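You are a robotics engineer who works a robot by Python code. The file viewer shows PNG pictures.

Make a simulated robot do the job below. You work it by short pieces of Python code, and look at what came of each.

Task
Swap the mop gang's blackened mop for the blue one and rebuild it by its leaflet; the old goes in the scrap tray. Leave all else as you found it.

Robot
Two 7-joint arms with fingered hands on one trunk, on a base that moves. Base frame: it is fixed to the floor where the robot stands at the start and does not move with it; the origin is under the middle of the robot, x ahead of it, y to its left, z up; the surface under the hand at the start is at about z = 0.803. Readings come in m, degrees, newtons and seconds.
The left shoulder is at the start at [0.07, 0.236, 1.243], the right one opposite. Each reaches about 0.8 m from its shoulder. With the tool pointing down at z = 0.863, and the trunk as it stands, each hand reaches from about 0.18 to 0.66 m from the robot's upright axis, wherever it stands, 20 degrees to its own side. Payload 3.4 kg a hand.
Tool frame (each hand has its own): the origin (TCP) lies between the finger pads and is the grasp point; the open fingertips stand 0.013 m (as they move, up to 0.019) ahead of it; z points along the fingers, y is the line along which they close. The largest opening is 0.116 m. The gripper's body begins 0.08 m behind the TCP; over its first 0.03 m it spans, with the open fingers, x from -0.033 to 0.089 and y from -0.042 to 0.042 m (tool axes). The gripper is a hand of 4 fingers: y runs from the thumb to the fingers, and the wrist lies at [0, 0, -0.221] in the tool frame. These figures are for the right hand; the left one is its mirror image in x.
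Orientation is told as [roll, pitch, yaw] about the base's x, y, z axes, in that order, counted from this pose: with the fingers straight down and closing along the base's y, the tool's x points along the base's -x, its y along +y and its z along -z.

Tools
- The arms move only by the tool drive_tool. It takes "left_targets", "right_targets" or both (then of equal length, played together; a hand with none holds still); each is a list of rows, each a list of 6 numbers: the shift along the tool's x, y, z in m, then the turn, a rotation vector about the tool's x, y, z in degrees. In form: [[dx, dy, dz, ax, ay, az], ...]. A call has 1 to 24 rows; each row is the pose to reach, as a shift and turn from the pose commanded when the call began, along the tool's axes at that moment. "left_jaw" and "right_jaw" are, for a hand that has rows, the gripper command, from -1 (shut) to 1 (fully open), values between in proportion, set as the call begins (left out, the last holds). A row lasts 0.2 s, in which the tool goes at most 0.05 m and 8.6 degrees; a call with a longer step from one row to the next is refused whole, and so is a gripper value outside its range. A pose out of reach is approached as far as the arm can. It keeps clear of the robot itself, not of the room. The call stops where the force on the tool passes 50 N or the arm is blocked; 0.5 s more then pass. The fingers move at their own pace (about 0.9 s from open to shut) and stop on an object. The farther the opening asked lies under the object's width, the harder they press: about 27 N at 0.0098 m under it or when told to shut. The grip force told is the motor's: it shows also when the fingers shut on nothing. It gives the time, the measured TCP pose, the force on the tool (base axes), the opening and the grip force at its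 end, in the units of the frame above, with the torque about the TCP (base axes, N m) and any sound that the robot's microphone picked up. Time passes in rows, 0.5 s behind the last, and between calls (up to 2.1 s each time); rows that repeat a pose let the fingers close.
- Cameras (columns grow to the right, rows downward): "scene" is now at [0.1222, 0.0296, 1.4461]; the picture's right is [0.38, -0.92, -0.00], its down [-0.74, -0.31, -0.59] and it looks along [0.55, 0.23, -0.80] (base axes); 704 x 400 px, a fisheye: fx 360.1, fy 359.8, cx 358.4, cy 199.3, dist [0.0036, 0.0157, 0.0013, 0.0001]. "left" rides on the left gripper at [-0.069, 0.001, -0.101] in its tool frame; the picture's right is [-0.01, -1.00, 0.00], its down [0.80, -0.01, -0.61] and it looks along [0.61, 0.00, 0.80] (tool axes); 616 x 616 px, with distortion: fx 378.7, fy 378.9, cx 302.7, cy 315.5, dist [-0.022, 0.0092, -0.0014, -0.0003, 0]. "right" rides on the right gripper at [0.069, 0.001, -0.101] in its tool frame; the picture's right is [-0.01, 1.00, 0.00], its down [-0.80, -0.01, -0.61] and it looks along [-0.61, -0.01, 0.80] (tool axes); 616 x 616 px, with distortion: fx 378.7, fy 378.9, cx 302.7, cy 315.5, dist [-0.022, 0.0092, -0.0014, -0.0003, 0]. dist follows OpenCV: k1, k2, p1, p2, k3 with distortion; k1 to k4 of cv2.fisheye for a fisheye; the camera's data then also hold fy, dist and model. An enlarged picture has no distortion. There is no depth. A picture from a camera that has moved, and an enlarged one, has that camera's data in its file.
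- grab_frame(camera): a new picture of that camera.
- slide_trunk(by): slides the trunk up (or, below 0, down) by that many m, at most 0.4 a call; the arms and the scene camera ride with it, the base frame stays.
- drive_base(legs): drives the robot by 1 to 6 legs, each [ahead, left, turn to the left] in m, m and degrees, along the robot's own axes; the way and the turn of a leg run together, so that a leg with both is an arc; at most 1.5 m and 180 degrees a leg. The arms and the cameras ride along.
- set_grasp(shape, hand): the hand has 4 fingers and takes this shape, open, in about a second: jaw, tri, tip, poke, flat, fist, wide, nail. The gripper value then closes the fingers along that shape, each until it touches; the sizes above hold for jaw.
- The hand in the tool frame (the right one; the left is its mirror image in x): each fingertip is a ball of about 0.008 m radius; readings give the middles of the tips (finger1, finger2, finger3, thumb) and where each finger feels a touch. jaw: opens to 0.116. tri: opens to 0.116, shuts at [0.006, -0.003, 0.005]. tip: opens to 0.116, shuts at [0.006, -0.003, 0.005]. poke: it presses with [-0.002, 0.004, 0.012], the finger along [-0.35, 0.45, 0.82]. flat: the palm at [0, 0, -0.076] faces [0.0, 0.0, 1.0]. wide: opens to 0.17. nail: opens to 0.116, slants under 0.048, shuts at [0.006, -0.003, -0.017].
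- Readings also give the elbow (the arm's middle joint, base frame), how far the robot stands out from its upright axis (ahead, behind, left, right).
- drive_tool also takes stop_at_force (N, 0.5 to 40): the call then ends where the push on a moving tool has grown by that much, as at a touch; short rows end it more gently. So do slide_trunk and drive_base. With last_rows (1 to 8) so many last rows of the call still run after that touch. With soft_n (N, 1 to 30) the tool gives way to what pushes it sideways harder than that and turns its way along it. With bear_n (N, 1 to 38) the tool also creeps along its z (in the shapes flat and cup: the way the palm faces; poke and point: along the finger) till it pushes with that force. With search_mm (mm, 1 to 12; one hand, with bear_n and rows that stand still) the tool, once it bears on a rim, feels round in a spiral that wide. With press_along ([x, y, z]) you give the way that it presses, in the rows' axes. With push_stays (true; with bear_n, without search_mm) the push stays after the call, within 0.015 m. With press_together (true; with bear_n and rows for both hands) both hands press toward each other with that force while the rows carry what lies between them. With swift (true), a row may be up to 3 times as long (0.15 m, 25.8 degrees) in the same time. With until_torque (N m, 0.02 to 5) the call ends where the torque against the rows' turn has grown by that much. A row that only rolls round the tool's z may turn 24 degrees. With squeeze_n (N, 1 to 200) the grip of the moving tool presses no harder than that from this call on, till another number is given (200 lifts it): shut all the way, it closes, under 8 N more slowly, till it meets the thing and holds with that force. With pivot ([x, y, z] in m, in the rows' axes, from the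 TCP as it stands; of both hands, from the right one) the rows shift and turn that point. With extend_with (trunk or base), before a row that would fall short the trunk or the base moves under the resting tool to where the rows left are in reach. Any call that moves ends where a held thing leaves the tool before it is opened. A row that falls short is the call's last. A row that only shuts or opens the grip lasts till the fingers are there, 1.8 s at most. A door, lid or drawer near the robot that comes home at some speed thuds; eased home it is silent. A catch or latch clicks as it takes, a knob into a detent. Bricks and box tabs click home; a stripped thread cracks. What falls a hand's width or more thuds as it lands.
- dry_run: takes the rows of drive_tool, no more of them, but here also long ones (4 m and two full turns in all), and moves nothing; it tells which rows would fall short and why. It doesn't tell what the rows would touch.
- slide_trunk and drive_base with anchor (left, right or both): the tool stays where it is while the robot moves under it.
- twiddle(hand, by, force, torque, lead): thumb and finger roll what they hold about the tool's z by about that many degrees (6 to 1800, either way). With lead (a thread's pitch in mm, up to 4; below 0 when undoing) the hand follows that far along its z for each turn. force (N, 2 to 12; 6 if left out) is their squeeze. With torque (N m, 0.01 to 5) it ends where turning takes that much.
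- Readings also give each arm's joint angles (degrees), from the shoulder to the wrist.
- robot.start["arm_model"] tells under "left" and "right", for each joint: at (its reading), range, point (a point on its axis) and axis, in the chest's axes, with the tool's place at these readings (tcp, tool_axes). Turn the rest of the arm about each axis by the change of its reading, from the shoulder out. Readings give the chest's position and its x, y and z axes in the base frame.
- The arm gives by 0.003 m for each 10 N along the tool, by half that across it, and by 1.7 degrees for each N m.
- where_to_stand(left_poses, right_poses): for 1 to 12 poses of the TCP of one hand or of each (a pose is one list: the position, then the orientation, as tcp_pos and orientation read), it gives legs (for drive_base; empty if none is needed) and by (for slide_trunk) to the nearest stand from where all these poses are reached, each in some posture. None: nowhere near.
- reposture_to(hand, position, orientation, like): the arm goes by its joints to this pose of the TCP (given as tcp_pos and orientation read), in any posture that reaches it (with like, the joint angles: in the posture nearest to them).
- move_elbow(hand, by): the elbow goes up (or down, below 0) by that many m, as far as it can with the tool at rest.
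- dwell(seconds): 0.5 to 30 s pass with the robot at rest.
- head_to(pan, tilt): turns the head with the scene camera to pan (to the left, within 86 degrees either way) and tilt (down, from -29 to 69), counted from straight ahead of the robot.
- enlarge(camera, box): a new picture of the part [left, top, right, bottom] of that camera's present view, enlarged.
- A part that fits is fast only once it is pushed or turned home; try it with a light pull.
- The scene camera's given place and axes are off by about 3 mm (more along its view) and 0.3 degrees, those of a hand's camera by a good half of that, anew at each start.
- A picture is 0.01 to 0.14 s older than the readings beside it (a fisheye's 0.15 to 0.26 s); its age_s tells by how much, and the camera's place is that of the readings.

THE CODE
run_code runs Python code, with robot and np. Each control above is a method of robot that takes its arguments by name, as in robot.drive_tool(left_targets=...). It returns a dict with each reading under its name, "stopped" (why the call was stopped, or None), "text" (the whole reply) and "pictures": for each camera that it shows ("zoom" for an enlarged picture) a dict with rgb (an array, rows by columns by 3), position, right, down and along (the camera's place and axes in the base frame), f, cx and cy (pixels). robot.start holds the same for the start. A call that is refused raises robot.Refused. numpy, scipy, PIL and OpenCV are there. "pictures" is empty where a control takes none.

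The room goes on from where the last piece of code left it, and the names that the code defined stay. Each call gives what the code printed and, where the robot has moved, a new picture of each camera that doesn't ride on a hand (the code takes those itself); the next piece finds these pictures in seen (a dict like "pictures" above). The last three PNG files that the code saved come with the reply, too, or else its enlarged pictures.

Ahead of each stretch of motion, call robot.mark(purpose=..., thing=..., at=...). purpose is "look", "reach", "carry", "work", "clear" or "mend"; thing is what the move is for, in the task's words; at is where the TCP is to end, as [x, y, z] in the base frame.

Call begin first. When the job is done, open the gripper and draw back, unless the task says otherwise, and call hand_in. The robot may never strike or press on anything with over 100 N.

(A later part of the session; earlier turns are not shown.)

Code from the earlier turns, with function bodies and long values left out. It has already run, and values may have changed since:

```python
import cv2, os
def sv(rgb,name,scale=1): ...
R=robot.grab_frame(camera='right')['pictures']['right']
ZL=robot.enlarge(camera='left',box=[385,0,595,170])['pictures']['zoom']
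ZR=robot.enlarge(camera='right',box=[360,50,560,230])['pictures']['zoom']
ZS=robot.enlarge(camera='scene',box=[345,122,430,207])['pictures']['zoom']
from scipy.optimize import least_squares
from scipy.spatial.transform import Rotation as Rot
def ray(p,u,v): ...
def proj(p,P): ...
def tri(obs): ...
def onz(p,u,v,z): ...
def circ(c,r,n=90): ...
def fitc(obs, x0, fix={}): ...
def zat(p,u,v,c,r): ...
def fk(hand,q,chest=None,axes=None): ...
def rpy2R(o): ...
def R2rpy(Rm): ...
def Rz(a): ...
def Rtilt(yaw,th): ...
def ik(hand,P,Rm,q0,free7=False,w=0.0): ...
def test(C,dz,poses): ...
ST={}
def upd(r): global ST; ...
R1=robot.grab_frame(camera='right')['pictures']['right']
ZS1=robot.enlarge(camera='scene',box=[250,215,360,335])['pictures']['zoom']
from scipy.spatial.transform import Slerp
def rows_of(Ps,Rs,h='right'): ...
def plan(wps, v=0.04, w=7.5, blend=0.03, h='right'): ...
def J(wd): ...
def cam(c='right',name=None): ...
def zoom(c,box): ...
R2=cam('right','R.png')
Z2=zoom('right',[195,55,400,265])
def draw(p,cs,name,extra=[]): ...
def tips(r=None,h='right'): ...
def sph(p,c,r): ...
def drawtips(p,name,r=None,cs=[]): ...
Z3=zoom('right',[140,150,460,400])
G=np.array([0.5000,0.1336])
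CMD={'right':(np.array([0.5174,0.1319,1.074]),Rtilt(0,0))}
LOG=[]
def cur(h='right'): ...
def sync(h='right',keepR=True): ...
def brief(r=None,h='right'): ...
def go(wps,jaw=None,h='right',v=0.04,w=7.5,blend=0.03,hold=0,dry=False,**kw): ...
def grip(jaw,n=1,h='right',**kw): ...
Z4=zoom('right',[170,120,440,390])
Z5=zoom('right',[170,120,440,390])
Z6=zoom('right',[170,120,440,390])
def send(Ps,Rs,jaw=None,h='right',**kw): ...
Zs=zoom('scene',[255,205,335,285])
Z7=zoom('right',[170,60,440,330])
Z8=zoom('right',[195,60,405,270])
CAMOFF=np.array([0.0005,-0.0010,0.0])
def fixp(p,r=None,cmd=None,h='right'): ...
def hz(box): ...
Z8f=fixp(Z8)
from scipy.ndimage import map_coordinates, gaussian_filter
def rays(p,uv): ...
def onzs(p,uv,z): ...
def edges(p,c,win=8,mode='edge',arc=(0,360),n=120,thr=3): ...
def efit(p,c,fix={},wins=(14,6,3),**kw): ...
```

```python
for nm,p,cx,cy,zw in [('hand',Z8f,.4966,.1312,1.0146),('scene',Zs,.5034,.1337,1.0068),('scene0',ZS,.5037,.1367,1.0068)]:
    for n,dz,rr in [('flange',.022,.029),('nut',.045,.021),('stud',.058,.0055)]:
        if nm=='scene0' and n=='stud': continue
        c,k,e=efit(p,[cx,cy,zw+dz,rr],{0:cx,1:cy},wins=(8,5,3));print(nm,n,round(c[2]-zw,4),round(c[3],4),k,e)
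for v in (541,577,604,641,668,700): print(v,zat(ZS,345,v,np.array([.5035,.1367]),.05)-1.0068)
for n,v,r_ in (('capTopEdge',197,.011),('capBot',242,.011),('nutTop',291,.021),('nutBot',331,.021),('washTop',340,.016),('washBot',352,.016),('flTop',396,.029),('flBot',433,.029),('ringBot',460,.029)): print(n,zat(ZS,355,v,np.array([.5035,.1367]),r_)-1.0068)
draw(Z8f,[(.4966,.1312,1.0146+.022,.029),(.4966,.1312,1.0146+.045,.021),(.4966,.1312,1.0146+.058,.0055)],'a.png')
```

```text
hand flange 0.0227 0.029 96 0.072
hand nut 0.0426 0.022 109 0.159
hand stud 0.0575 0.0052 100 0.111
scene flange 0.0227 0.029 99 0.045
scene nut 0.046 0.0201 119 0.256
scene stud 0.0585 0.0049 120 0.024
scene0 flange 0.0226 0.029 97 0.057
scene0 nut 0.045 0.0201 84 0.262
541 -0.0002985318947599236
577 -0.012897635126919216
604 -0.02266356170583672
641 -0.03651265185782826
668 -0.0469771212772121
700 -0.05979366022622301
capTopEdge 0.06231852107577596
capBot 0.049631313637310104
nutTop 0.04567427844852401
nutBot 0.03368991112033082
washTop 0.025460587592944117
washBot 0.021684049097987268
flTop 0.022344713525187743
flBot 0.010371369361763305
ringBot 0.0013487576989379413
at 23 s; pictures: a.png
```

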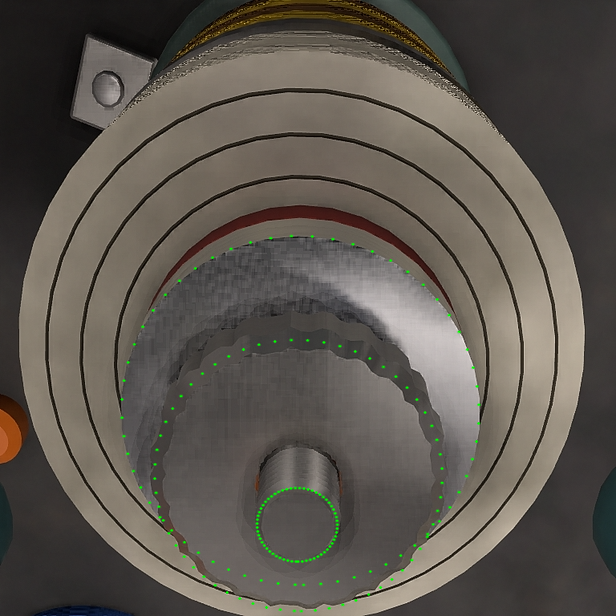

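```python
G=np.array([0.5,0.1323]);ZW=1.0125
CMD['right']=(np.array([0.5034,0.1347,1.108]),Rtilt(0,0))
robot.mark(purpose='reach',thing='knurled nut',at=[G[0],G[1],1.058])
r=go([([*G,1.09],Rtilt(-75,0)),([*G,1.072],Rtilt(-150,0))],jaw=J(0.046),w=8.3)
Z9=hz([180,80,440,340])
c,n,e=efit(Z9,[*G,ZW+.0227,.029],{3:.029},wins=(20,8,3));print(c,n,e)
draw(Z9,[c,(*G,ZW+.058,.005)],'a.png')
```

```text
t 28.0 stop None cmd [0.5    0.1323 1.072 ] d(mm) [-3.9  0.9 -1.5] ori [-0.1, 0.0, -150.0] F [-0.3, 0.4, -0.3] T [-0.05, 0.01, 0.02] w 0.0456 g 0.0 q [123.6, 31.3, -110.0, 124.4, 113.3, -73.6, 144.7]
[0.5028 0.1357 1.0385 0.029 ] 83 0.065
at 28 s; pictures: scene, a.png
```

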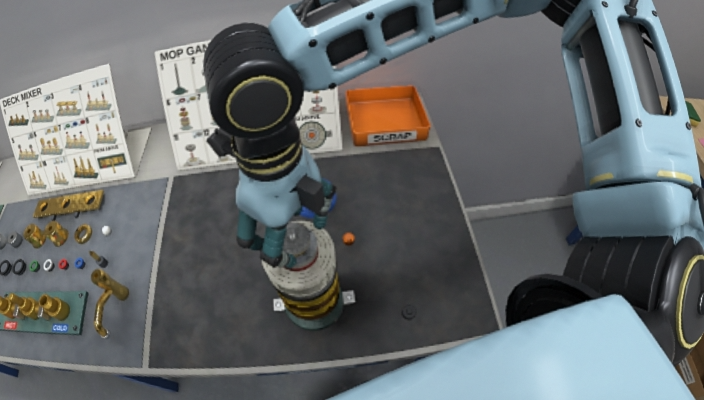

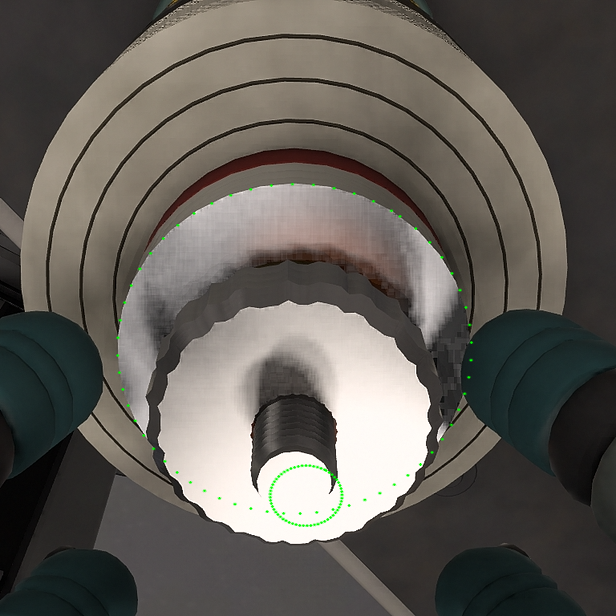

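```python
P_=np.array(robot.start['right_tcp_pos']);R_=rpy2R(robot.start['right_orientation'])
print(R_.T@(R['position']-P_),R_.T@R['right'],R_.T@R['down'],R_.T@R['along'])
MP=np.array([0.069,0.001,-0.101])
MA=np.stack([R['right'],R['down'],R['along']],1);MA=R_.T@MA
def tcp_of(p):
    A=np.stack([p['right'],p['down'],p['along']],1);Rm=A@np.linalg.inv(MA)
    return np.array(p['position'])-Rm@MP,R2rpy(Rm)
for n,p in dict(R=R,R1=R1,R2=R2,Z2=Z2,Z3=Z3,Z4=Z4,Z5=Z5,Z6=Z6,Z7=Z7,Z8=Z8).items(): print(n,tcp_of(p))
z=zoom('right',[180,80,440,340]);print(tcp_of(z),ST['right_tcp_pos'],{k:v for k,v in z.items() if k!='rgb'})
z=robot.grab_frame(camera='right');print(z['text']);print(tcp_of(z['pictures']['right']))
```

```text
[ 0.0679  0.0013 -0.1009] [-0.0094  1.     -0.0009] [-0.7968 -0.0081 -0.6043] [-0.6043 -0.0049  0.7968]
R (array([ 0.4744, -0.0329,  1.2762]), array([-0.1, -0.1, -0. ]))
R1 (array([0.6305, 0.1641, 1.2766]), array([-0.1879, -0.0995,  0.0594]))
R2 (array([0.5062, 0.1375, 1.1184]), array([-0.1287, -0.0918,  0.0286]))
Z2 (array([0.5062, 0.1375, 1.1184]), array([-0.1287, -0.0918,  0.0286]))
Z3 (array([0.5062, 0.1375, 1.1184]), array([-0.1287, -0.0918,  0.0286]))
Z4 (array([0.5181, 0.1348, 1.1043]), array([-0.0596, -0.0509, -0.0057]))
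Z5 (array([0.6043, 0.0139, 0.8336]), array([-0.2072, -0.134 , -0.0311]))
Z6 (array([0.6041, 0.0176, 0.8184]), array([-0.0882, -0.092 ,  0.0871]))
Z7 (array([0.6037, 0.017 , 0.8579]), array([-0.1568, -0.0768,  0.064 ]))
Z8 (array([0.5013, 0.1353, 1.1084]), array([-0.1243, -0.1034, -0.0981]))
(array([0.4942, 0.1339, 1.0721]), array([  -0.1335,   -0.128 , -149.9425])) [0.4961, 0.1332, 1.0705] {'position': array([0.5547, 0.1675, 1.1729]), 'right': array([ 0.4927, -0.8702, -0.0014]), 'down': array([-0.6917, -0.3926,  0.6061]), 'along': array([-0.5279, -0.2977, -0.7954]), 'f': 890.9, 'cx': 290.4, 'cy': 557.5, 'age_s': 0.015}
taken
(array([0.4942, 0.1339, 1.0721]), array([  -0.1335,   -0.128 , -149.9425]))
at 28 s; pictures: 058_zoom.png
```

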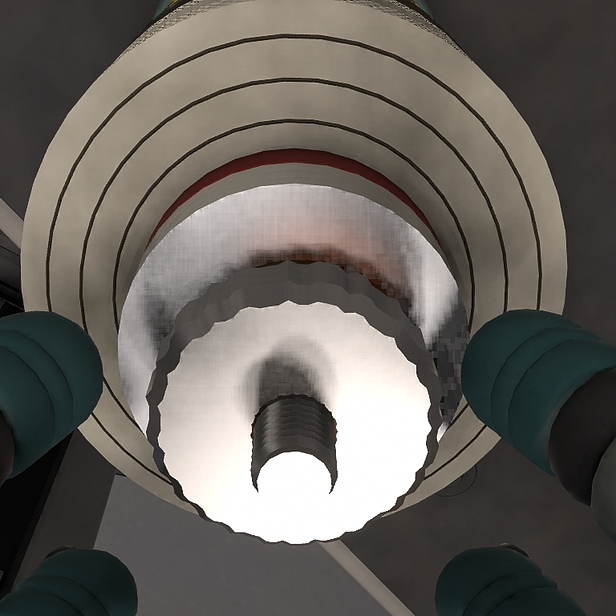

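```python
MAs=[]
def att(p,cmd=None,mp=None):
    P,Rc=cmd or CMD['right'];q=dict(p);A=Rc@MA
    q['position']=P+Rc@(MPC if mp is None else mp);q['right'],q['down'],q['along']=A[:,0],A[:,1],A[:,2];return q
I0=(np.zeros(3),np.eye(3))
for n,p,pts in [('Z3',Z3,[(306,237),(309,418)]),('Z6',Z6,[(297,272),(296,490)]),('Z7',Z7,[(293,405)]),('Z9',Z9,[(285,372),(287,600)])]:
    q=att(p,I0,MP);print(n,[onz(q,u,v,0.004) for u,v in pts])
MPC=MP+np.array([0.0003,-0.0004,0])
for n,p,c0 in [('Z9',Z9,(np.array([*G,1.072]),Rtilt(-150,0))),('Z8',Z8,(np.array([0.5034,0.1347,1.108]),Rtilt(0,0)))]:
    q=att(p,c0);print(n,efit(q,[*G,ZW+.0227,.029],{3:.029},wins=(20,8,3)))
    c=efit(q,[*G,ZW+.0227,.029],{3:.029},wins=(20,8,3))[0]
    print(efit(q,[c[0],c[1],c[2]-.0227,.045],{3:.0451},wins=(8,5,3),mode='dark',thr=15),efit(q,[c[0],c[1],c[2]-.0227,.05],{3:.05},wins=(8,5,3)))
```

```text
Z3 [array([ 0.0187, -0.0005,  0.004 ]), array([-0.0183, -0.0005,  0.004 ])]
Z6 [array([ 0.0184, -0.0001,  0.004 ]), array([-0.0195, -0.0008,  0.004 ])]
Z7 [array([ 0.019 , -0.0006,  0.004 ])]
Z9 [array([ 0.0191, -0.0001,  0.004 ]), array([-0.0188, -0.0002,  0.004 ])]
Z9 (array([0.5013, 0.1335, 1.0395, 0.029 ]), 66, 0.183)
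(array([0.5018, 0.1328, 1.0192, 0.0451]), 8, 0.199) (array([0.5   , 0.1338, 1.0142, 0.05  ]), 39, 0.201)
Z8 (array([0.4976, 0.1307, 1.0471, 0.029 ]), 88, 0.172)
(array([0.4972, 0.1294, 1.0256, 0.0451]), 26, 0.123) (array([0.4975, 0.1303, 1.0201, 0.05  ]), 56, 0.128)
at 28 s; pictures: none, as the robot has not moved
```

```python
MPC=MP.copy()
from scipy.optimize import minimize
def score_maps(p,sig):
    im=np.asarray(p['rgb'],float);g=gaussian_filter(im,(sig,sig,0))
    gy,gx=np.gradient(g,axis=(0,1));return np.sqrt(np.sqrt((gx**2+gy**2).sum(2)))
def mfit(p,c0,model,rng=(.006,.006,.006),dark=(),fixz=False):
    # model: list of (dz,r) edge circles ; dark: list of (dz,r) printed lines
    c0=np.array(c0,float);H,W=p['rgb'].shape[:2]
    pts=np.vstack([circ((0,0,dz),r_,60)[:-1] for dz,r_ in list(model)+list(dark)])
    M=score_maps(p,2.5)
    def sc(c):
        uv=proj(p,pts+c);return map_coordinates(M,[uv[:,1],uv[:,0]],order=1,cval=M.mean()).mean()
    gs=[np.arange(-r_,r_+1e-6,.001) if r_>0 else [0] for r_ in rng]
    if fixz: gs[2]=[0]
    best=max(((sc(c0+[a,b,d]),a,b,d) for a in gs[0] for b in gs[1] for d in gs[2]));c=c0+best[1:]
    for win in (6,4,2.5):
        Es=[(dz,r_,edges(p,[c[0],c[1],c[2]+dz,r_],win)) for dz,r_ in model]+[(dz,r_,edges(p,[c[0],c[1],c[2]+dz,r_],win+1,mode='dark',thr=8)) for dz,r_ in dark]
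        Es=[e for e in Es if len(e[2])]
        def res(x):
            z=c[2] if fixz else x[2]
            return np.concatenate([(np.linalg.norm(onzs(p,E,z+dz)[:,:2]-x[:2],axis=1)-r_)*1000 for dz,r_,E in Es])
        s=least_squares(res,c[:2] if fixz else c,loss='cauchy',f_scale=0.15,x_scale=1e-3);c[:len(s.x)]=s.x
    return c,len(s.fun),round(float(np.median(np.abs(s.fun))),3)
MOPD=[(0,.0451),(0,.0391),(0,.0331)]
for n,p,c0 in [('Z9',Z9,(np.array([*G,1.072]),Rtilt(-150,0))),('Z8',Z8,(np.array([0.5034,0.1347,1.108]),Rtilt(0,0))),('Z2',Z2,(np.array([0.5062,0.1375,1.1184]),Rtilt(0,0)))]:
    q=att(p,c0);print(n,mfit(q,[*G,ZW],[(0,.05),(.0227,.029)],dark=MOPD))
```

```text
Z9 (array([0.5047, 0.1338, 1.0137]), 385, 0.073)
Z8 (array([0.5013, 0.1328, 1.0123]), 479, 0.063)
Z2 (array([0.5006, 0.1348, 1.0125]), 516, 0.08)
at 28 s; pictures: none, as the robot has not moved
```

```python
def rebase(d,h='right'): CMD[h]=(CMD[h][0]-np.array(d),CMD[h][1])
rebase([0.004,0.0012,0.0008])
r=go([([*G,1.058],None)],v=0.015)
Z9=att(zoom('right',[170,110,440,380]))
print(mfit(Z9,[*G,ZW],[(0,.05),(.0227,.029)],dark=MOPD))
robot.mark(purpose='work',thing='knurled nut',at=[G[0],G[1],1.058])
r=grip(J(0.012),n=2,squeeze_n=30)
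Z10=att(zoom('right',[170,110,440,380]))
print(mfit(Z10,[*G,ZW],[(0,.05),(.0227,.029)],dark=MOPD))
```

```text
t 28.9 stop None cmd [0.5    0.1323 1.058 ] d(mm) [-1.2  1.  -0.2] ori [-0.1, 0.0, -150.0] F [0.2, 1.5, 0.3] T [-0.01, -0.02, -0.01] w 0.0456 g 0.1 q [122.1, 30.7, -111.3, 124.1, 111.3, -72.4, 145.0]
(array([0.5014, 0.1334, 1.0126]), 335, 0.071)
t 30.8 stop None cmd [0.5    0.1323 1.058 ] d(mm) [-0.7  0.7 -1. ] ori [0.0, -0.1, -149.7] F [0.4, -0.4, -2.0] T [-0.04, 0.0, 0.09] w 0.027 g 26.9 q [122.1, 30.5, -111.3, 124.2, 111.2, -72.3, 145.0]
    ['left_mean force: [0.16, -0.11, -0.15]', 'right_mean force: [0.13, 0.36, 0.16]', 'right_touch: [[0.0148, 0.0167, 0.0045], [-0.0144, 0.0152, 0.0031], [-0.0151, -0.0137, 0.0038], [0.0167, -0.0155, 0.0024]]']
    tips [[0.0189, 0.019, 0.004], [-0.0187, 0.0184, 0.0026], [-0.0185, -0.0172, 0.0034], [0.0191, -0.0195, 0.0026]]
(array([0.5012, 0.1332, 1.0139]), 304, 0.074)
at 31 s; pictures: scene, 061_zoom.png, 063_zoom.png
```

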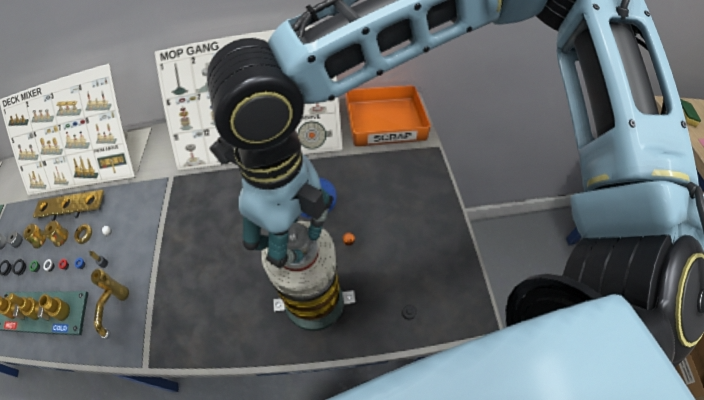

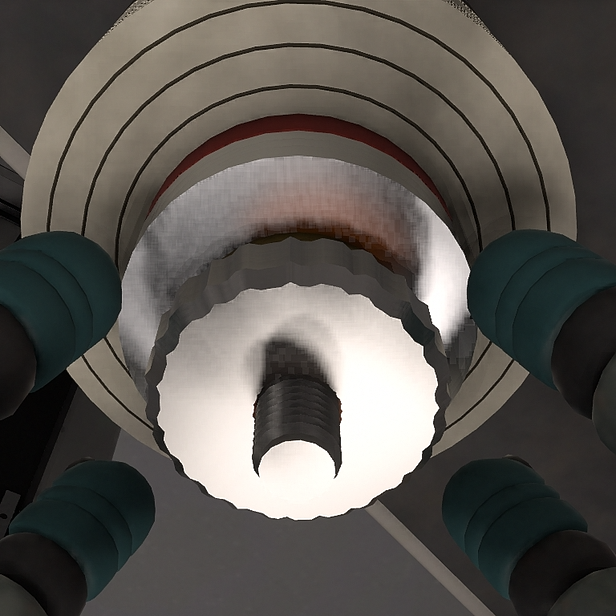

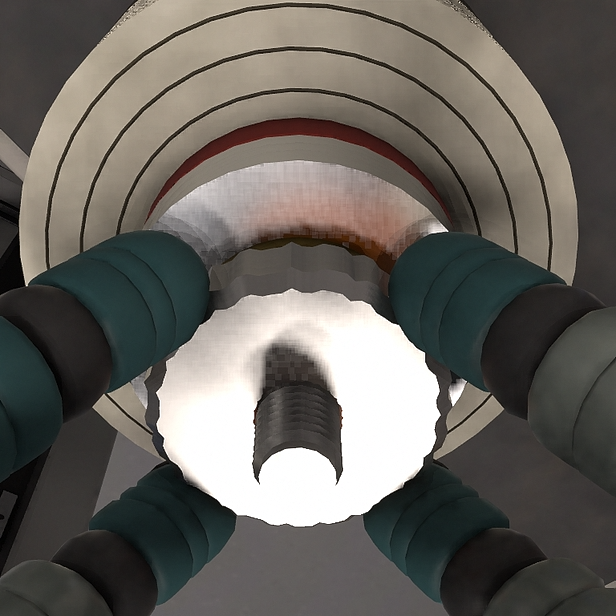

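```python
def yaw_now(): return R2rpy(CMD['right'][1])[2]
def spin(deg,dz=0,dxy=(0,0),step=22,jaw=None,**kw):
    P,Rc=cur();n=int(np.ceil(abs(deg)/step))
    Ps=[P+np.array([*dxy,dz])*(i+1)/n for i in range(n)];Rs=[Rz(deg*(i+1)/n)@Rc for i in range(n)]
    # rotation vectors are given unwrapped about the tool z
    rows=[list(map(float,np.r_[Rc.T@(p-P),0,0,-deg*(i+1)/n])) for i,p in enumerate(Ps)]
    a=dict(right_targets=rows)
    if jaw is not None: a['right_jaw']=float(jaw)
    r=upd(robot.drive_tool(**a,**kw))
    if r['stopped']:
        y=r['right_orientation'][2];y0=R2rpy(Rc)[2];d=(y-y0)%360 if deg>0 else -((y0-y)%360)
        if abs(d)>abs(deg)+20: d=0
        CMD['right']=(P+np.array([*dxy,dz])*d/deg,Rz(d)@Rc)
    else: CMD['right']=(Ps[-1],Rs[-1])
    brief(r);return r
r=spin(56,step=8,until_torque=1.5)
Z11=att(zoom('right',[170,110,440,380]))
print(mfit(Z11,[*G,ZW],[(0,.05),(.0227,.029)],dark=MOPD))
```

```text
t 32.7 stop None cmd [0.5    0.1323 1.058 ] d(mm) [-0.3  0.3 -1.8] ori [-0.1, 0.1, -93.8] F [0.8, -3.7, 0.8] T [-0.04, -0.08, -0.05] w 0.027 g 26.6 q [115.9, 32.2, -105.9, 124.1, 107.4, -77.0, 90.8]
    ['right_touch: [[0.0145, 0.0175, 0.0035], [-0.0154, 0.015, 0.0031], [-0.0142, -0.0148, 0.0037], [0.0152, -0.0151, 0.0035]]']
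(array([0.5   , 0.1338, 1.0138]), 297, 0.076)
at 33 s; pictures: scene, 066_zoom.png
```

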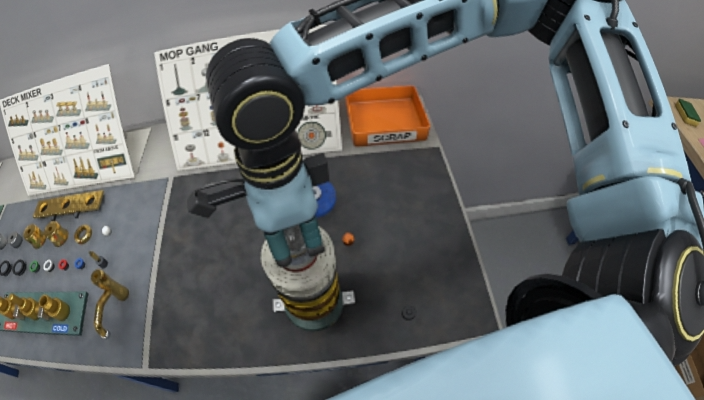

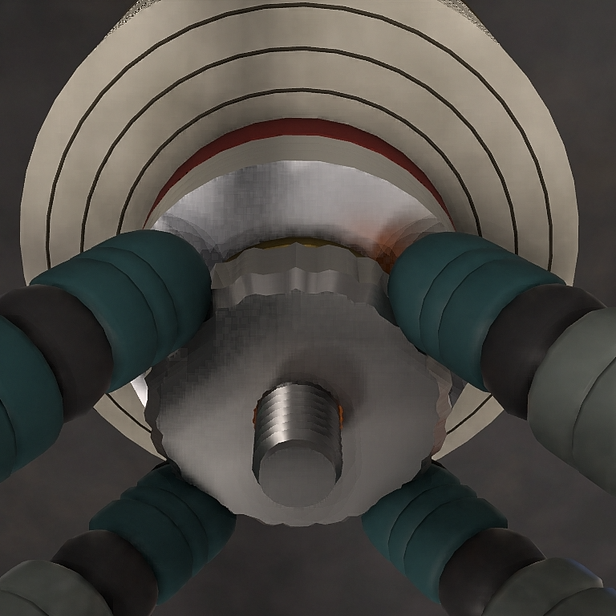

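```python
try:
    r=spin(250,dz=0.0015,dxy=(-0.001,0),step=23)
except robot.Refused as e:
    print('refused',e); r=spin(250,dz=0.0015,dxy=(-0.001,0),step=23,swift=True)
print(r['text'].split('right joints allow')[1][:60])
Z12=att(zoom('right',[170,110,440,380]))
c=mfit(Z12,[*G,ZW],[(0,.05),(.0227,.029)],dark=MOPD);print(c)
Zs=zoom('scene',[255,195,345,285])
```

```text
t 35.5 stop None cmd [0.499  0.1323 1.0595] d(mm) [ 0.6  1.2 -0.5] ori [-0.1, -0.3, 155.7] F [3.2, 2.4, -2.5] T [-0.01, -0.05, -0.01] w 0.0269 g 27.1 q [100.2, 34.4, -91.1, 124.3, 99.6, -88.9, -156.0]
    ['right_touch: [[0.0157, 0.0176, 0.0043], [-0.0144, 0.014, 0.0024], [-0.0149, -0.0135, 0.0027], [0.0156, -0.0153, 0.0031]]']
 a turn about the tool's z of: [360.0, -10.0]
trunk travel l
(array([0.501 , 0.1322, 1.0138]), 300, 0.071)
at 35 s; pictures: scene, 069_zoom.png, 070_zoom.png
```

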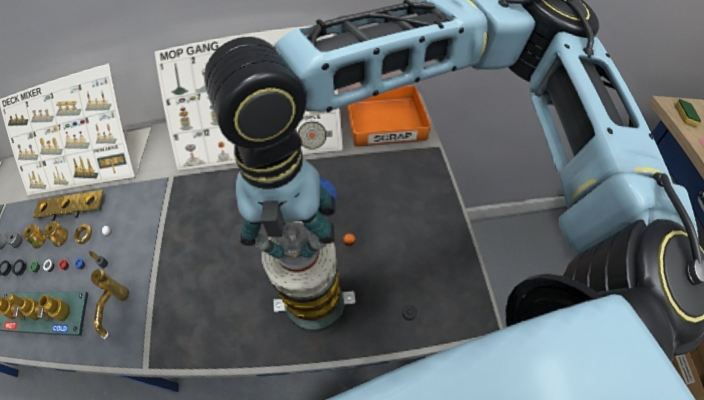

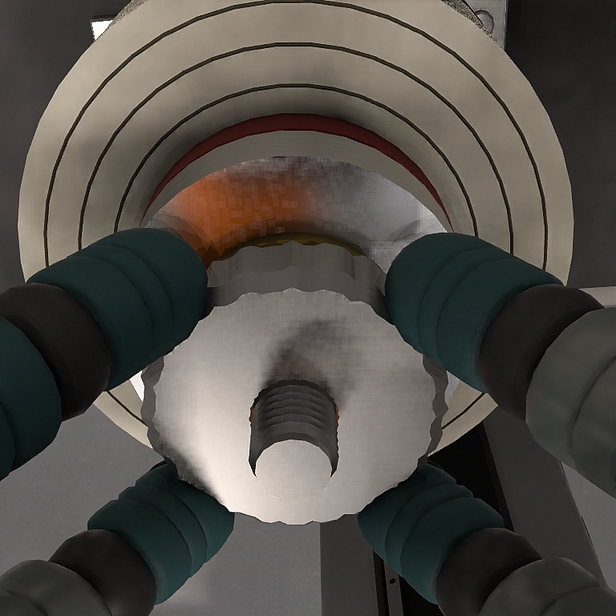

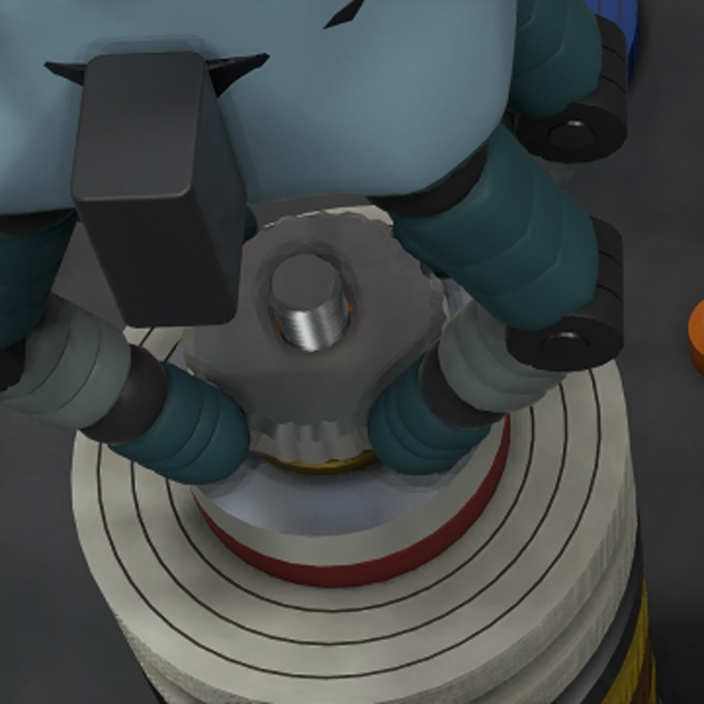

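```python
print(sorted(os.listdir('.')))
def nutz(p,c,z0):
    # height of the nut's top from its fluted rim and from the stud's foot
    best=None
    M=score_maps(p,1.5)
    out=[]
    for z in np.arange(z0-.004,z0+.004,.0001):
        uv=proj(p,circ((c[0],c[1],z),.0205,120));out.append((map_coordinates(M,[uv[:,1],uv[:,0]],order=1).mean(),z))
    return round(max(out)[1]-c[2],4)
for n,p in (('Z10',Z10),('Z11',Z11),('Z12',Z12)):
    c=mfit(p,[*G,ZW],[(0,.05),(.0227,.029)],dark=MOPD)[0];print(n,c,nutz(p,c,c[2]+.046))
```

```text
['.link', '.mark', '.new', '.shown', 'L.png', 'R.png', 'a.png', 'b.png', 'c.png', 'now.json', 'pics', 'printed.txt']
Z10 [0.5012 0.1332 1.0139] 0.0432
Z11 [0.5    0.1338 1.0138] 0.0434
Z12 [0.501  0.1322 1.0138] 0.0448
at 35 s; pictures: none, as the robot has not moved
```

```python
print(sorted(os.listdir('pics')))
Zh=zoom('scene',[200,100,360,260])
im=np.ascontiguousarray(Zh['rgb']).copy()
P,Rc=cur()
def box(lo,hi):
    c=np.array([[x,y,z] for x in (lo[0],hi[0]) for y in (lo[1],hi[1]) for z in (lo[2],hi[2])])
    return c,[(i,j) for i in range(8) for j in range(i+1,8) if bin(i^j).count('1')==1]
def drawbox(im,p,lo,hi,col,pose=None):
    P,Rc=pose or cur();c,e=box(lo,hi);uv=proj(p,P+c@Rc.T+SOFF)
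    for i,j in e: cv2.line(im,tuple(uv[i].round().astype(int)),tuple(uv[j].round().astype(int)),col,1,cv2.LINE_AA)
SOFF=np.array([.0035,.0014,-.0057])
drawbox(im,Zh,(-.033,-.042,-.123),(.033,.042,-.076),(255,255,0))
drawbox(im,Zh,(-.055,-.01,-.125),(-.033,.01,-.085),(255,0,0))
sv(im,'a.png')
```

```text
['000_left.json', '000_left.png', '000_right.json', '000_right.png', '000_scene.json', '000_scene.png', '001_scene.json', '001_scene.png', '002_zoom.json', '002_zoom.png', '003_zoom.json', '003_zoom.png', '004_zoom.json', '004_zoom.png', '005_zoom.json', '005_zoom.png', '006_zoom.json', '006_zoom.png', '007_left.json', '007_left.png', '008_right.json', '008_right.png', '009_zoom.json', '009_zoom.png', '010_zoom.json', '010_zoom.png', '011_zoom.json', '011_zoom.png', '012_zoom.json', '012_zoom.png', '013_zoom.json', '013_zoom.png', '014_zoom.json', '014_zoom.png', '016_zoom.json', '016_zoom.png', '017_zoom.json', '017_zoom.png', '018_scene.json', '018_scene.png', '021_right.json', '021_right.png', '022_scene.json', '022_scene.png', '023_zoom.json', '023_zoom.png', '024_zoom.json', '024_zoom.png', '025_zoom.json', '025_zoom.png', '028_right.json', '028_right.png', '029_scene.json', '029_scene.png', '030_zoom.json', '030_zoom.png', '031_zoom.json', '031_zoom.png', '032_zoom.json', '032_zoom.png', '034_zoom.json', '034_zoom.png', '035_scene.json', '035_scene.png', '037_zoom.json', '037_zoom.png', '038_scene.json', '038_scene.png', '040_zoom.json', '040_zoom.png', '041_zoom.json', '041_zoom.png', '042_scene.json', '042_scene.png', '044_zoom.json', '044_zoom.png', '046_zoom.json', '046_zoom.png', '047_scene.json', '047_scene.png', '048_zoom.json', '048_zoom.png', '051_zoom.json', '051_zoom.png', '053_zoom.json', '053_zoom.png', '054_scene.json', '054_scene.png', '056_zoom.json',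 '056_zoom.png', '057_scene.json', '057_scene.png', '058_zoom.json', '058_zoom.png', '059_right.json', '059_right.png', '061_zoom.json', '061_zoom.png', '063_zoom.json', '063_zoom.png', '064_scene.json', '064_scene.png', '066_zoom.json', '066_zoom.png', '067_scene.json', '067_scene.png', '069_zoom.json', '069_zoom.png', '070_zoom.json', '070_zoom.png', '071_scene.json', '071_scene.png']
at 35 s; pictures: a.png
```

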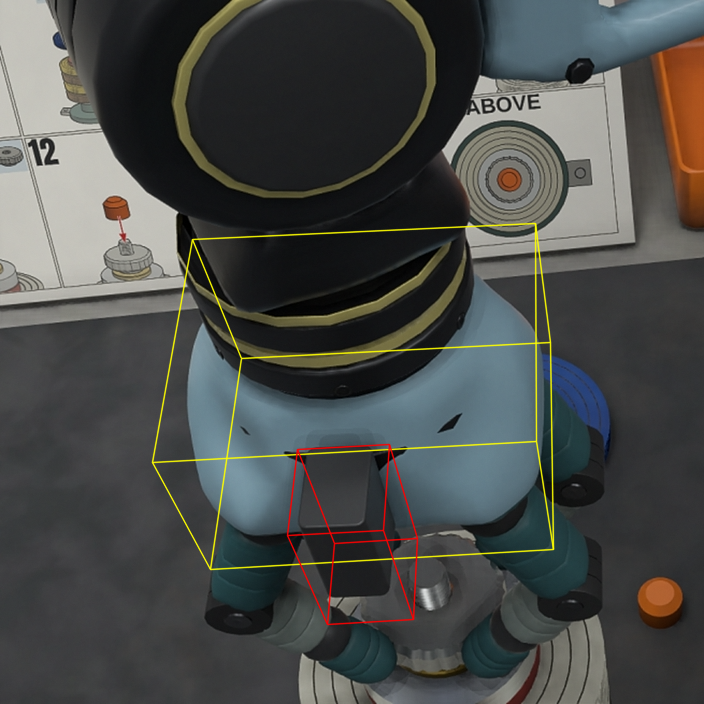

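```python
PITCH=0.00175
def stroke(deg,jaw,dz=0,to=None,pre=1,step=23.5,tail=None,quiet=False,**kw):
    P,Rc=cur();n=int(np.ceil(abs(deg)/step))
    d=np.array([0,0,dz],float)
    if to is not None: d[:2]=np.array(to)-P[:2]
    rows=[[0.]*6]*pre+[list(map(float,np.r_[Rc.T@(d*(i+1)/n),0,0,-deg*(i+1)/n])) for i in range(n)]
    r=upd(robot.drive_tool(right_targets=rows,right_jaw=float(jaw),**kw))
    if r['stopped']:
        y=r['right_orientation'][2];y0=R2rpy(Rc)[2];a=(y-y0)%360 if deg>0 else -((y0-y)%360)
        if abs(a)>abs(deg)+15: a=0
        CMD['right']=(P+d*a/deg,Rz(a)@Rc)
    else: CMD['right']=(P+d,Rz(deg)@Rc)
    if not quiet: short(r)
    return r
def short(r):
    ex=[l for l in r['text'].split('\n') if l.startswith('heard') or 'short' in l or 'left the' in l]
    print('t',r['clock'],'stop',r['stopped'],'z',round(CMD['right'][0][2],4),'d',np.round((np.array(r['right_tcp_pos'])-CMD['right'][0])*1000,1),'yaw',r['right_orientation'][2],'F',r['right_force'],'Tz',r['right_ft_torque'][2],'w',r['right_width'],'g',r['right_gripper_force'],'q7',r['right_joint angles'][6],ex)
def nutpic():
    p=att(zoom('right',[170,110,440,380]))
    c=mfit(p,[*G,ZW+.001],[(0,.05),(.0227,.029)],dark=MOPD,rng=(.004,.004,.004))
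    return p,c[0]
TURNED=306
GN=np.array([0.5005,0.133])
for k in range(3):
    r=stroke(-165-yaw_now(),J(0.041),to=GN)
    if r['stopped']: break
    r=stroke(325,J(0.018),dz=PITCH*325/360,squeeze_n=18)
    if r['stopped']: break
    TURNED+=325
    p,c=nutpic();print('   spindle',c,'nut top',nutz(p,c,c[2]+.0432+TURNED/360*PITCH),'expected',round(.0432+TURNED/360*PITCH,4))
```

```text
t 40.7 stop None z 1.0595 d [-0.3 -0.1  1.5] yaw -165.0 F [-0.1, -0.2, 0.2] Tz 0.0 w 0.0408 g 0.0 q7 159.5 []
t 45.0 stop None z 1.0611 d [-0.5  0.7  0.8] yaw 159.7 F [0.1, -0.6, 0.2] Tz -0.06 w 0.0264 g 17.5 q7 -160.0 []
   spindle [0.5014 0.1336 1.0127] nut top 0.0464 expected 0.0463
t 49.4 stop None z 1.0611 d [-0.9  1.1 -0.2] yaw -165.2 F [-0.6, -0.5, -0.6] Tz -0.02 w 0.0418 g 0.0 q7 159.6 []
t 53.5 stop None z 1.0627 d [-0.1  1.  -0.7] yaw 160.0 F [-1.3, -0.2, -1.7] Tz -0.06 w 0.0296 g 12.4 q7 -160.5 []
   spindle [0.5021 0.1327 1.0133] nut top 0.0478 expected 0.0478
t 57.8 stop None z 1.0627 d [0.2 1.2 0.7] yaw -165.2 F [-0.8, -0.1, 0.4] Tz 0.01 w 0.041 g 0.1 q7 159.6 []
t 62.0 stop None z 1.0642 d [0.5 1.2 0.8] yaw 160.2 F [3.6, -1.1, 0.0] Tz 0.02 w 0.027 g 17.8 q7 -160.7 []
   spindle [0.5007 0.1333 1.0129] nut top 0.0494 expected 0.0494
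at 62 s; pictures: scene, 075_zoom.png, 078_zoom.png, 081_zoom.png
```

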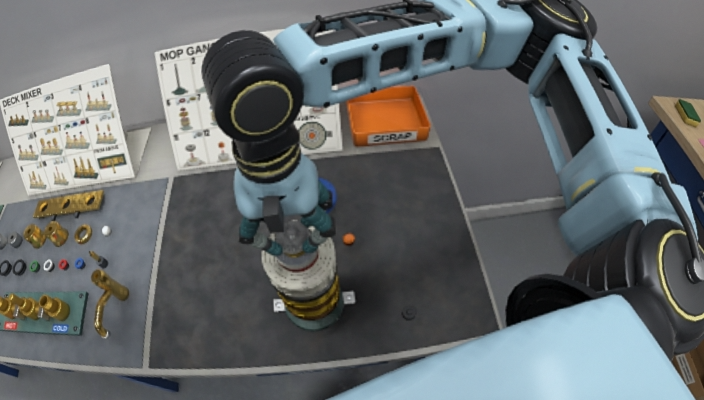

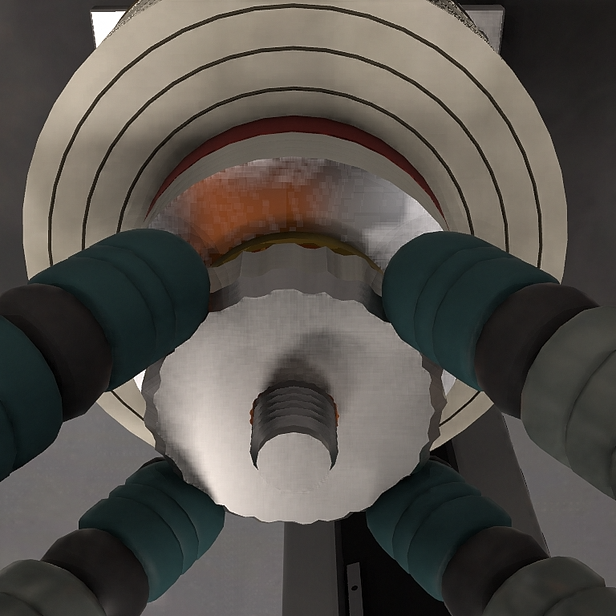

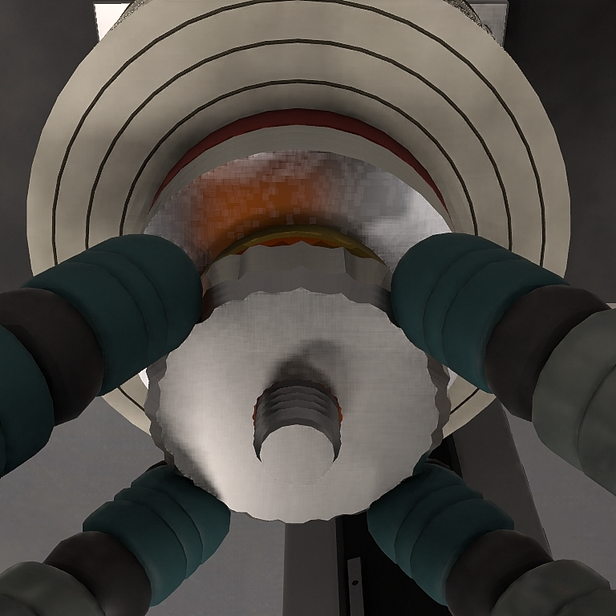

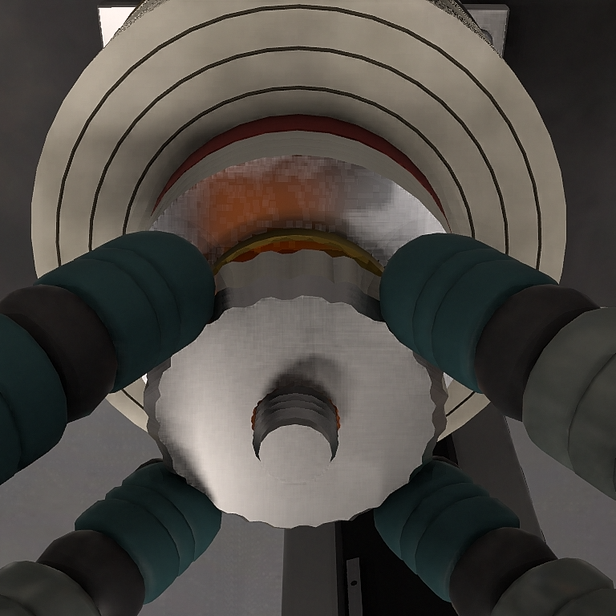

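```python
def undo(nst):
    global TURNED,p,c
    for k in range(nst):
        r=stroke(-165-yaw_now(),J(0.041),to=GN,quiet=True)
        if r['stopped']: short(r);break
        r=stroke(325,J(0.018),dz=PITCH*325/360,squeeze_n=18)
        if r['stopped']: break
        TURNED+=325
        p,c=nutpic();nz=nutz(p,c,c[2]+.0432+TURNED/360*PITCH);ex=.0432+TURNED/360*PITCH
        print('   spindle',c,'nut top',nz,'expected',round(ex,4),'rise',round(TURNED/360*PITCH,4))
        if abs(nz-ex)>0.001 or 'heard' in r['text']: break
undo(7)
Zs=zoom('scene',[250,185,345,280])
```

```text
t 70.8 stop None z 1.0658 d [-0.7  0.6  0.6] yaw 160.0 F [0.2, 0.5, -0.4] Tz -0.01 w 0.0283 g 12.3 q7 -160.3 []
   spindle [0.5019 0.1327 1.0125] nut top 0.0513 expected 0.051 rise 0.0078
t 79.0 stop None z 1.0674 d [-1.1  1.8 -0.3] yaw 160.0 F [-0.4, -0.2, -0.3] Tz 0.0 w 0.0245 g 12.9 q7 -160.0 []
   spindle [0.5023 0.1326 1.0127] nut top 0.0527 expected 0.0526 rise 0.0094
t 87.7 stop None z 1.069 d [0.1 0.5 1.6] yaw 159.8 F [-1.5, -2.0, 7.3] Tz -0.04 w 0.0258 g 17.4 q7 -160.1 []
   spindle [0.5018 0.1334 1.0102] nut top 0.0502 expected 0.0542 rise 0.011
at 88 s; pictures: scene, 088_zoom.png, 091_zoom.png, 092_zoom.png
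```

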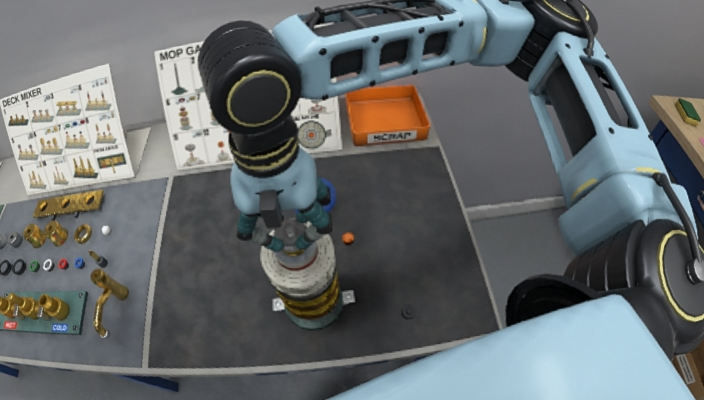

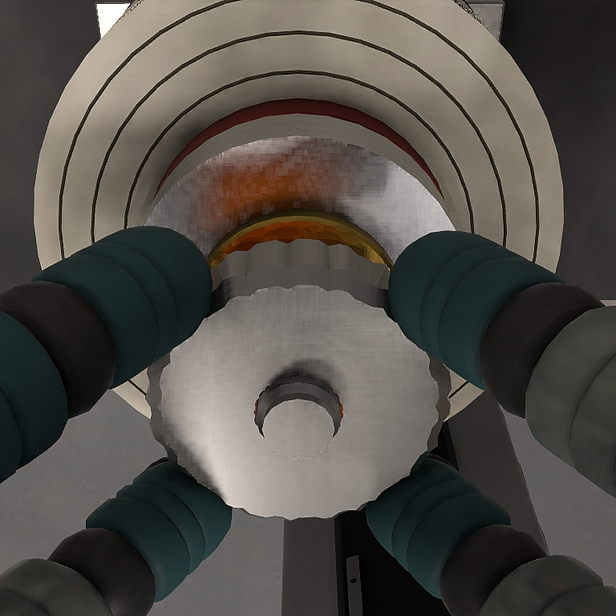

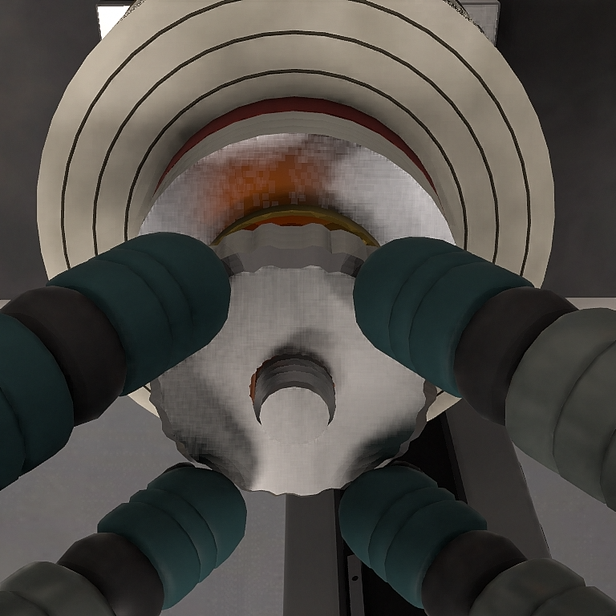

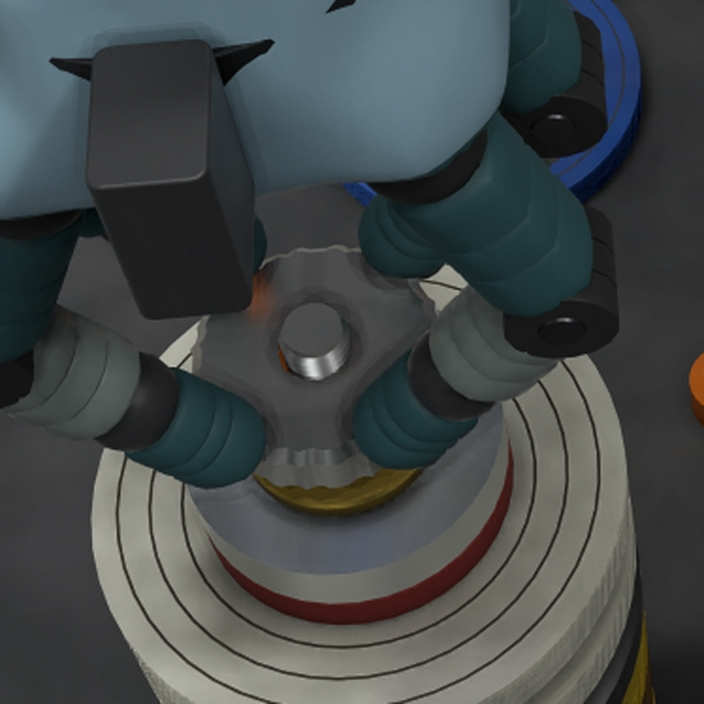

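```python
print(ST['text'])
Z13=att(zoom('right',[220,180,380,340]))
print(c)
for z0 in (.042,.046,.05): print(nutz(p,c,c[2]+z0))
cs=mfit(Zs,[.5035,.1337,1.0068],[(0,.05),(.0227,.029)],dark=MOPD,rng=(.004,.004,.004));print(cs)
draw(Zs,[(*cs[0][:2],cs[0][2]+.0585,.0049),(*cs[0][:2],cs[0][2]+.051,.0205),(*cs[0][:2],cs[0][2]+.051,.006),(*cs[0][:2],cs[0][2]+.0265,.016)],'a.png')
draw(Z13,[(*c[:2],c[2]+.058,.0049),(*c[:2],c[2]+.051,.0205),(*c[:2],c[2]+.051,.006)],'b.png')
```

```text
clock: 87.7
left_tcp_pos: [0.6249, 0.5163, 1.2994]
left_orientation: [-0.1, 0.0, 0.0]
left_force: [0.0, -0.3, -0.4]
left_ft_torque: [0.01, 0.01, 0.01]
left_width: 0.1156
left_gripper_force: 0.1
left_shape: jaw
left_fingertips: [[-0.0191, 0.0656, 0.005], [0.0193, 0.0664, 0.0046], [0.0193, -0.0656, 0.0056], [-0.0188, -0.0659, 0.0052]]
left_joint angles: [-20.9, 145.2, 31.3, 74.8, -40.6, 100.1, -74.6]
left_elbow: [0.3337, 0.5793, 1.4483]
right_tcp_pos: [0.5006, 0.1335, 1.0706]
right_orientation: [0.1, 0.1, 159.8]
right_force: [-1.5, -2.0, 7.3]
right_ft_torque: [-0.07, -0.06, -0.04]
right_width: 0.0258
right_gripper_force: 17.4
right_shape: tri
right_fingertips: [[0.0195, 0.0157, 0.0023], [-0.0185, 0.0139, 0.0017], [-0.0189, -0.0157, 0.0021], [0.0193, -0.0164, 0.002]]
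right_touch: [[0.0159, 0.0164, 0.0117], [-0.0143, 0.0156, 0.0114], [-0.0157, -0.0158, 0.0109], [0.0161, -0.0171, 0.0099]]
right_joint angles: [99.7, 33.9, -88.1, 123.1, 100.6, -91.8, -160.1]
right_elbow: [0.4663, -0.1685, 1.2784]
right joints allow a turn about the tool's z of: [360.0, -10.0]
trunk travel left (down, up): [-0.746, 0.194]
robot x, y, heading: [0.1571, 0.1963, 0.0]
stands out: [0.563, 0.263, 0.454, 0.423]
chest position: [0.1595, 0.1951, 1.237]
chest axes: [[1.0, 0.001, -0.0017], [-0.001, 1.0, -0.0001], [0.0017, 0.0001, 1.0]]
head pan, tilt: [-27.9, 54.9]
[0.5018 0.1334 1.0102]
0.0451
0.05
0.05
(array([0.5028, 0.1341, 1.0076]), 348, 0.083)
at 88 s; pictures: a.png, b.png
```

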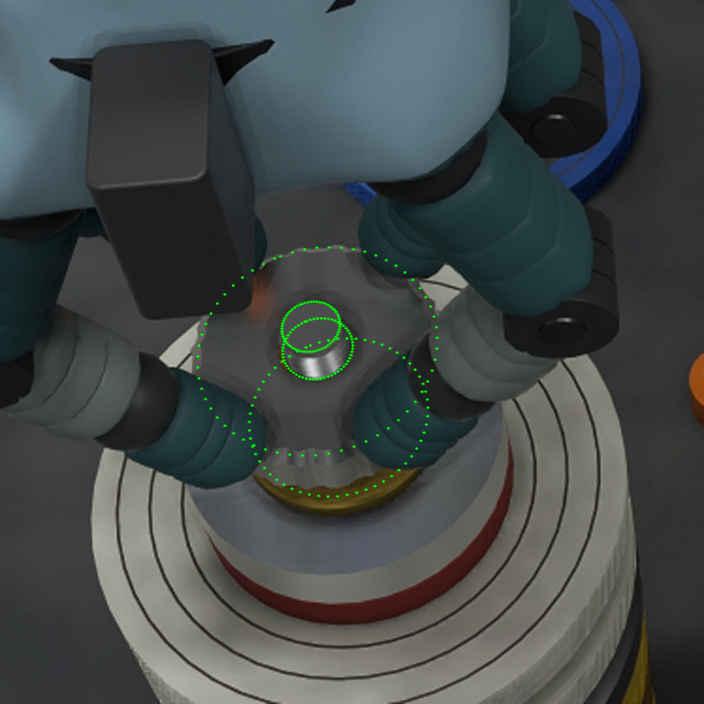

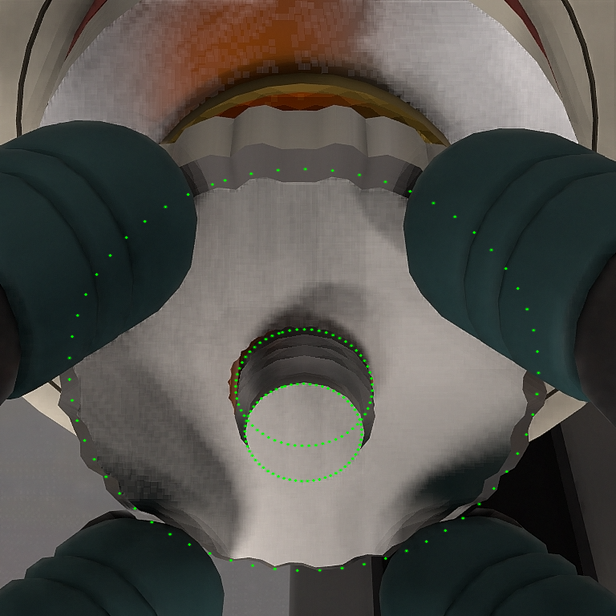

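```python
robot.mark(purpose='mend',thing='knurled nut',at=[0.5015,0.133,1.0615])
P,Rc=cur()
r=send([P,np.array([.5015,.133,1.065]),np.array([.5015,.133,1.0615])],[Rc]*3,J(0.041));brief()
r=grip(J(0.016),n=1,squeeze_n=20)
p,c=nutpic();print(c,nutz(p,c,c[2]+.05))
robot.mark(purpose='work',thing='knurled nut',at=[0.5015,0.133,1.10])
r=go([([.5015,.133,1.10],None)],v=0.005,stop_at_force=8)
p=att(zoom('right',[170,110,440,380]));Zs=zoom('scene',[240,170,350,280])
```

```text
t 90.2 stop None cmd [0.5015 0.133  1.0615] d(mm) [-1.4  1.2  0.3] ori [0.2, 0.0, 159.8] F [0.3, 0.6, -0.1] T [0.03, -0.01, -0.03] w 0.0415 g 0.1 q [98.6, 34.0, -88.9, 123.6, 99.1, -91.1, -160.0]
t 91.5 stop None cmd [0.5015 0.133  1.0615] d(mm) [-1.3  1.2 -0.1] ori [0.2, 0.0, 159.8] F [0.0, 0.5, 0.4] T [0.0, -0.01, 0.01] w 0.0279 g 14.4 q [98.6, 34.0, -89.0, 123.7, 99.0, -91.0, -160.0]
    ['left_mean force: [0.14, 0.3, -0.06]', 'right_mean force: [0.06, -0.04, 0.09]', 'right_touch: [[0.0149, 0.016, 0.0038], [-0.015, 0.0156, 0.0042], [-0.0138, -0.0162, 0.0042], [0.0162, -0.0155, 0.0033]]']
    tips [[0.0192, 0.0205, 0.0039], [-0.0188, 0.019, 0.0036], [-0.0186, -0.0183, 0.0034], [0.019, -0.0198, 0.0028]]
[0.5025 0.1332 1.0133] 0.0508
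t 93.9 stop None cmd [0.5015 0.133  1.1   ] d(mm) [0.4 2.4 0.3] ori [0.2, 0.0, 159.8] F [-0.1, 0.3, -2.8] T [0.02, 0.0, -0.02] w 0.028 g 20.2 q [101.7, 33.4, -84.4, 121.5, 104.5, -95.1, -160.6]
    ['right_touch: [[0.0154, 0.0165, 0.0041], [-0.0146, 0.0146, 0.0026], [-0.0147, -0.0159, 0.0039], [0.0163, -0.0161, 0.0021]]']
at 94 s; pictures: scene, 097_zoom.png, 099_zoom.png, 100_zoom.png
```

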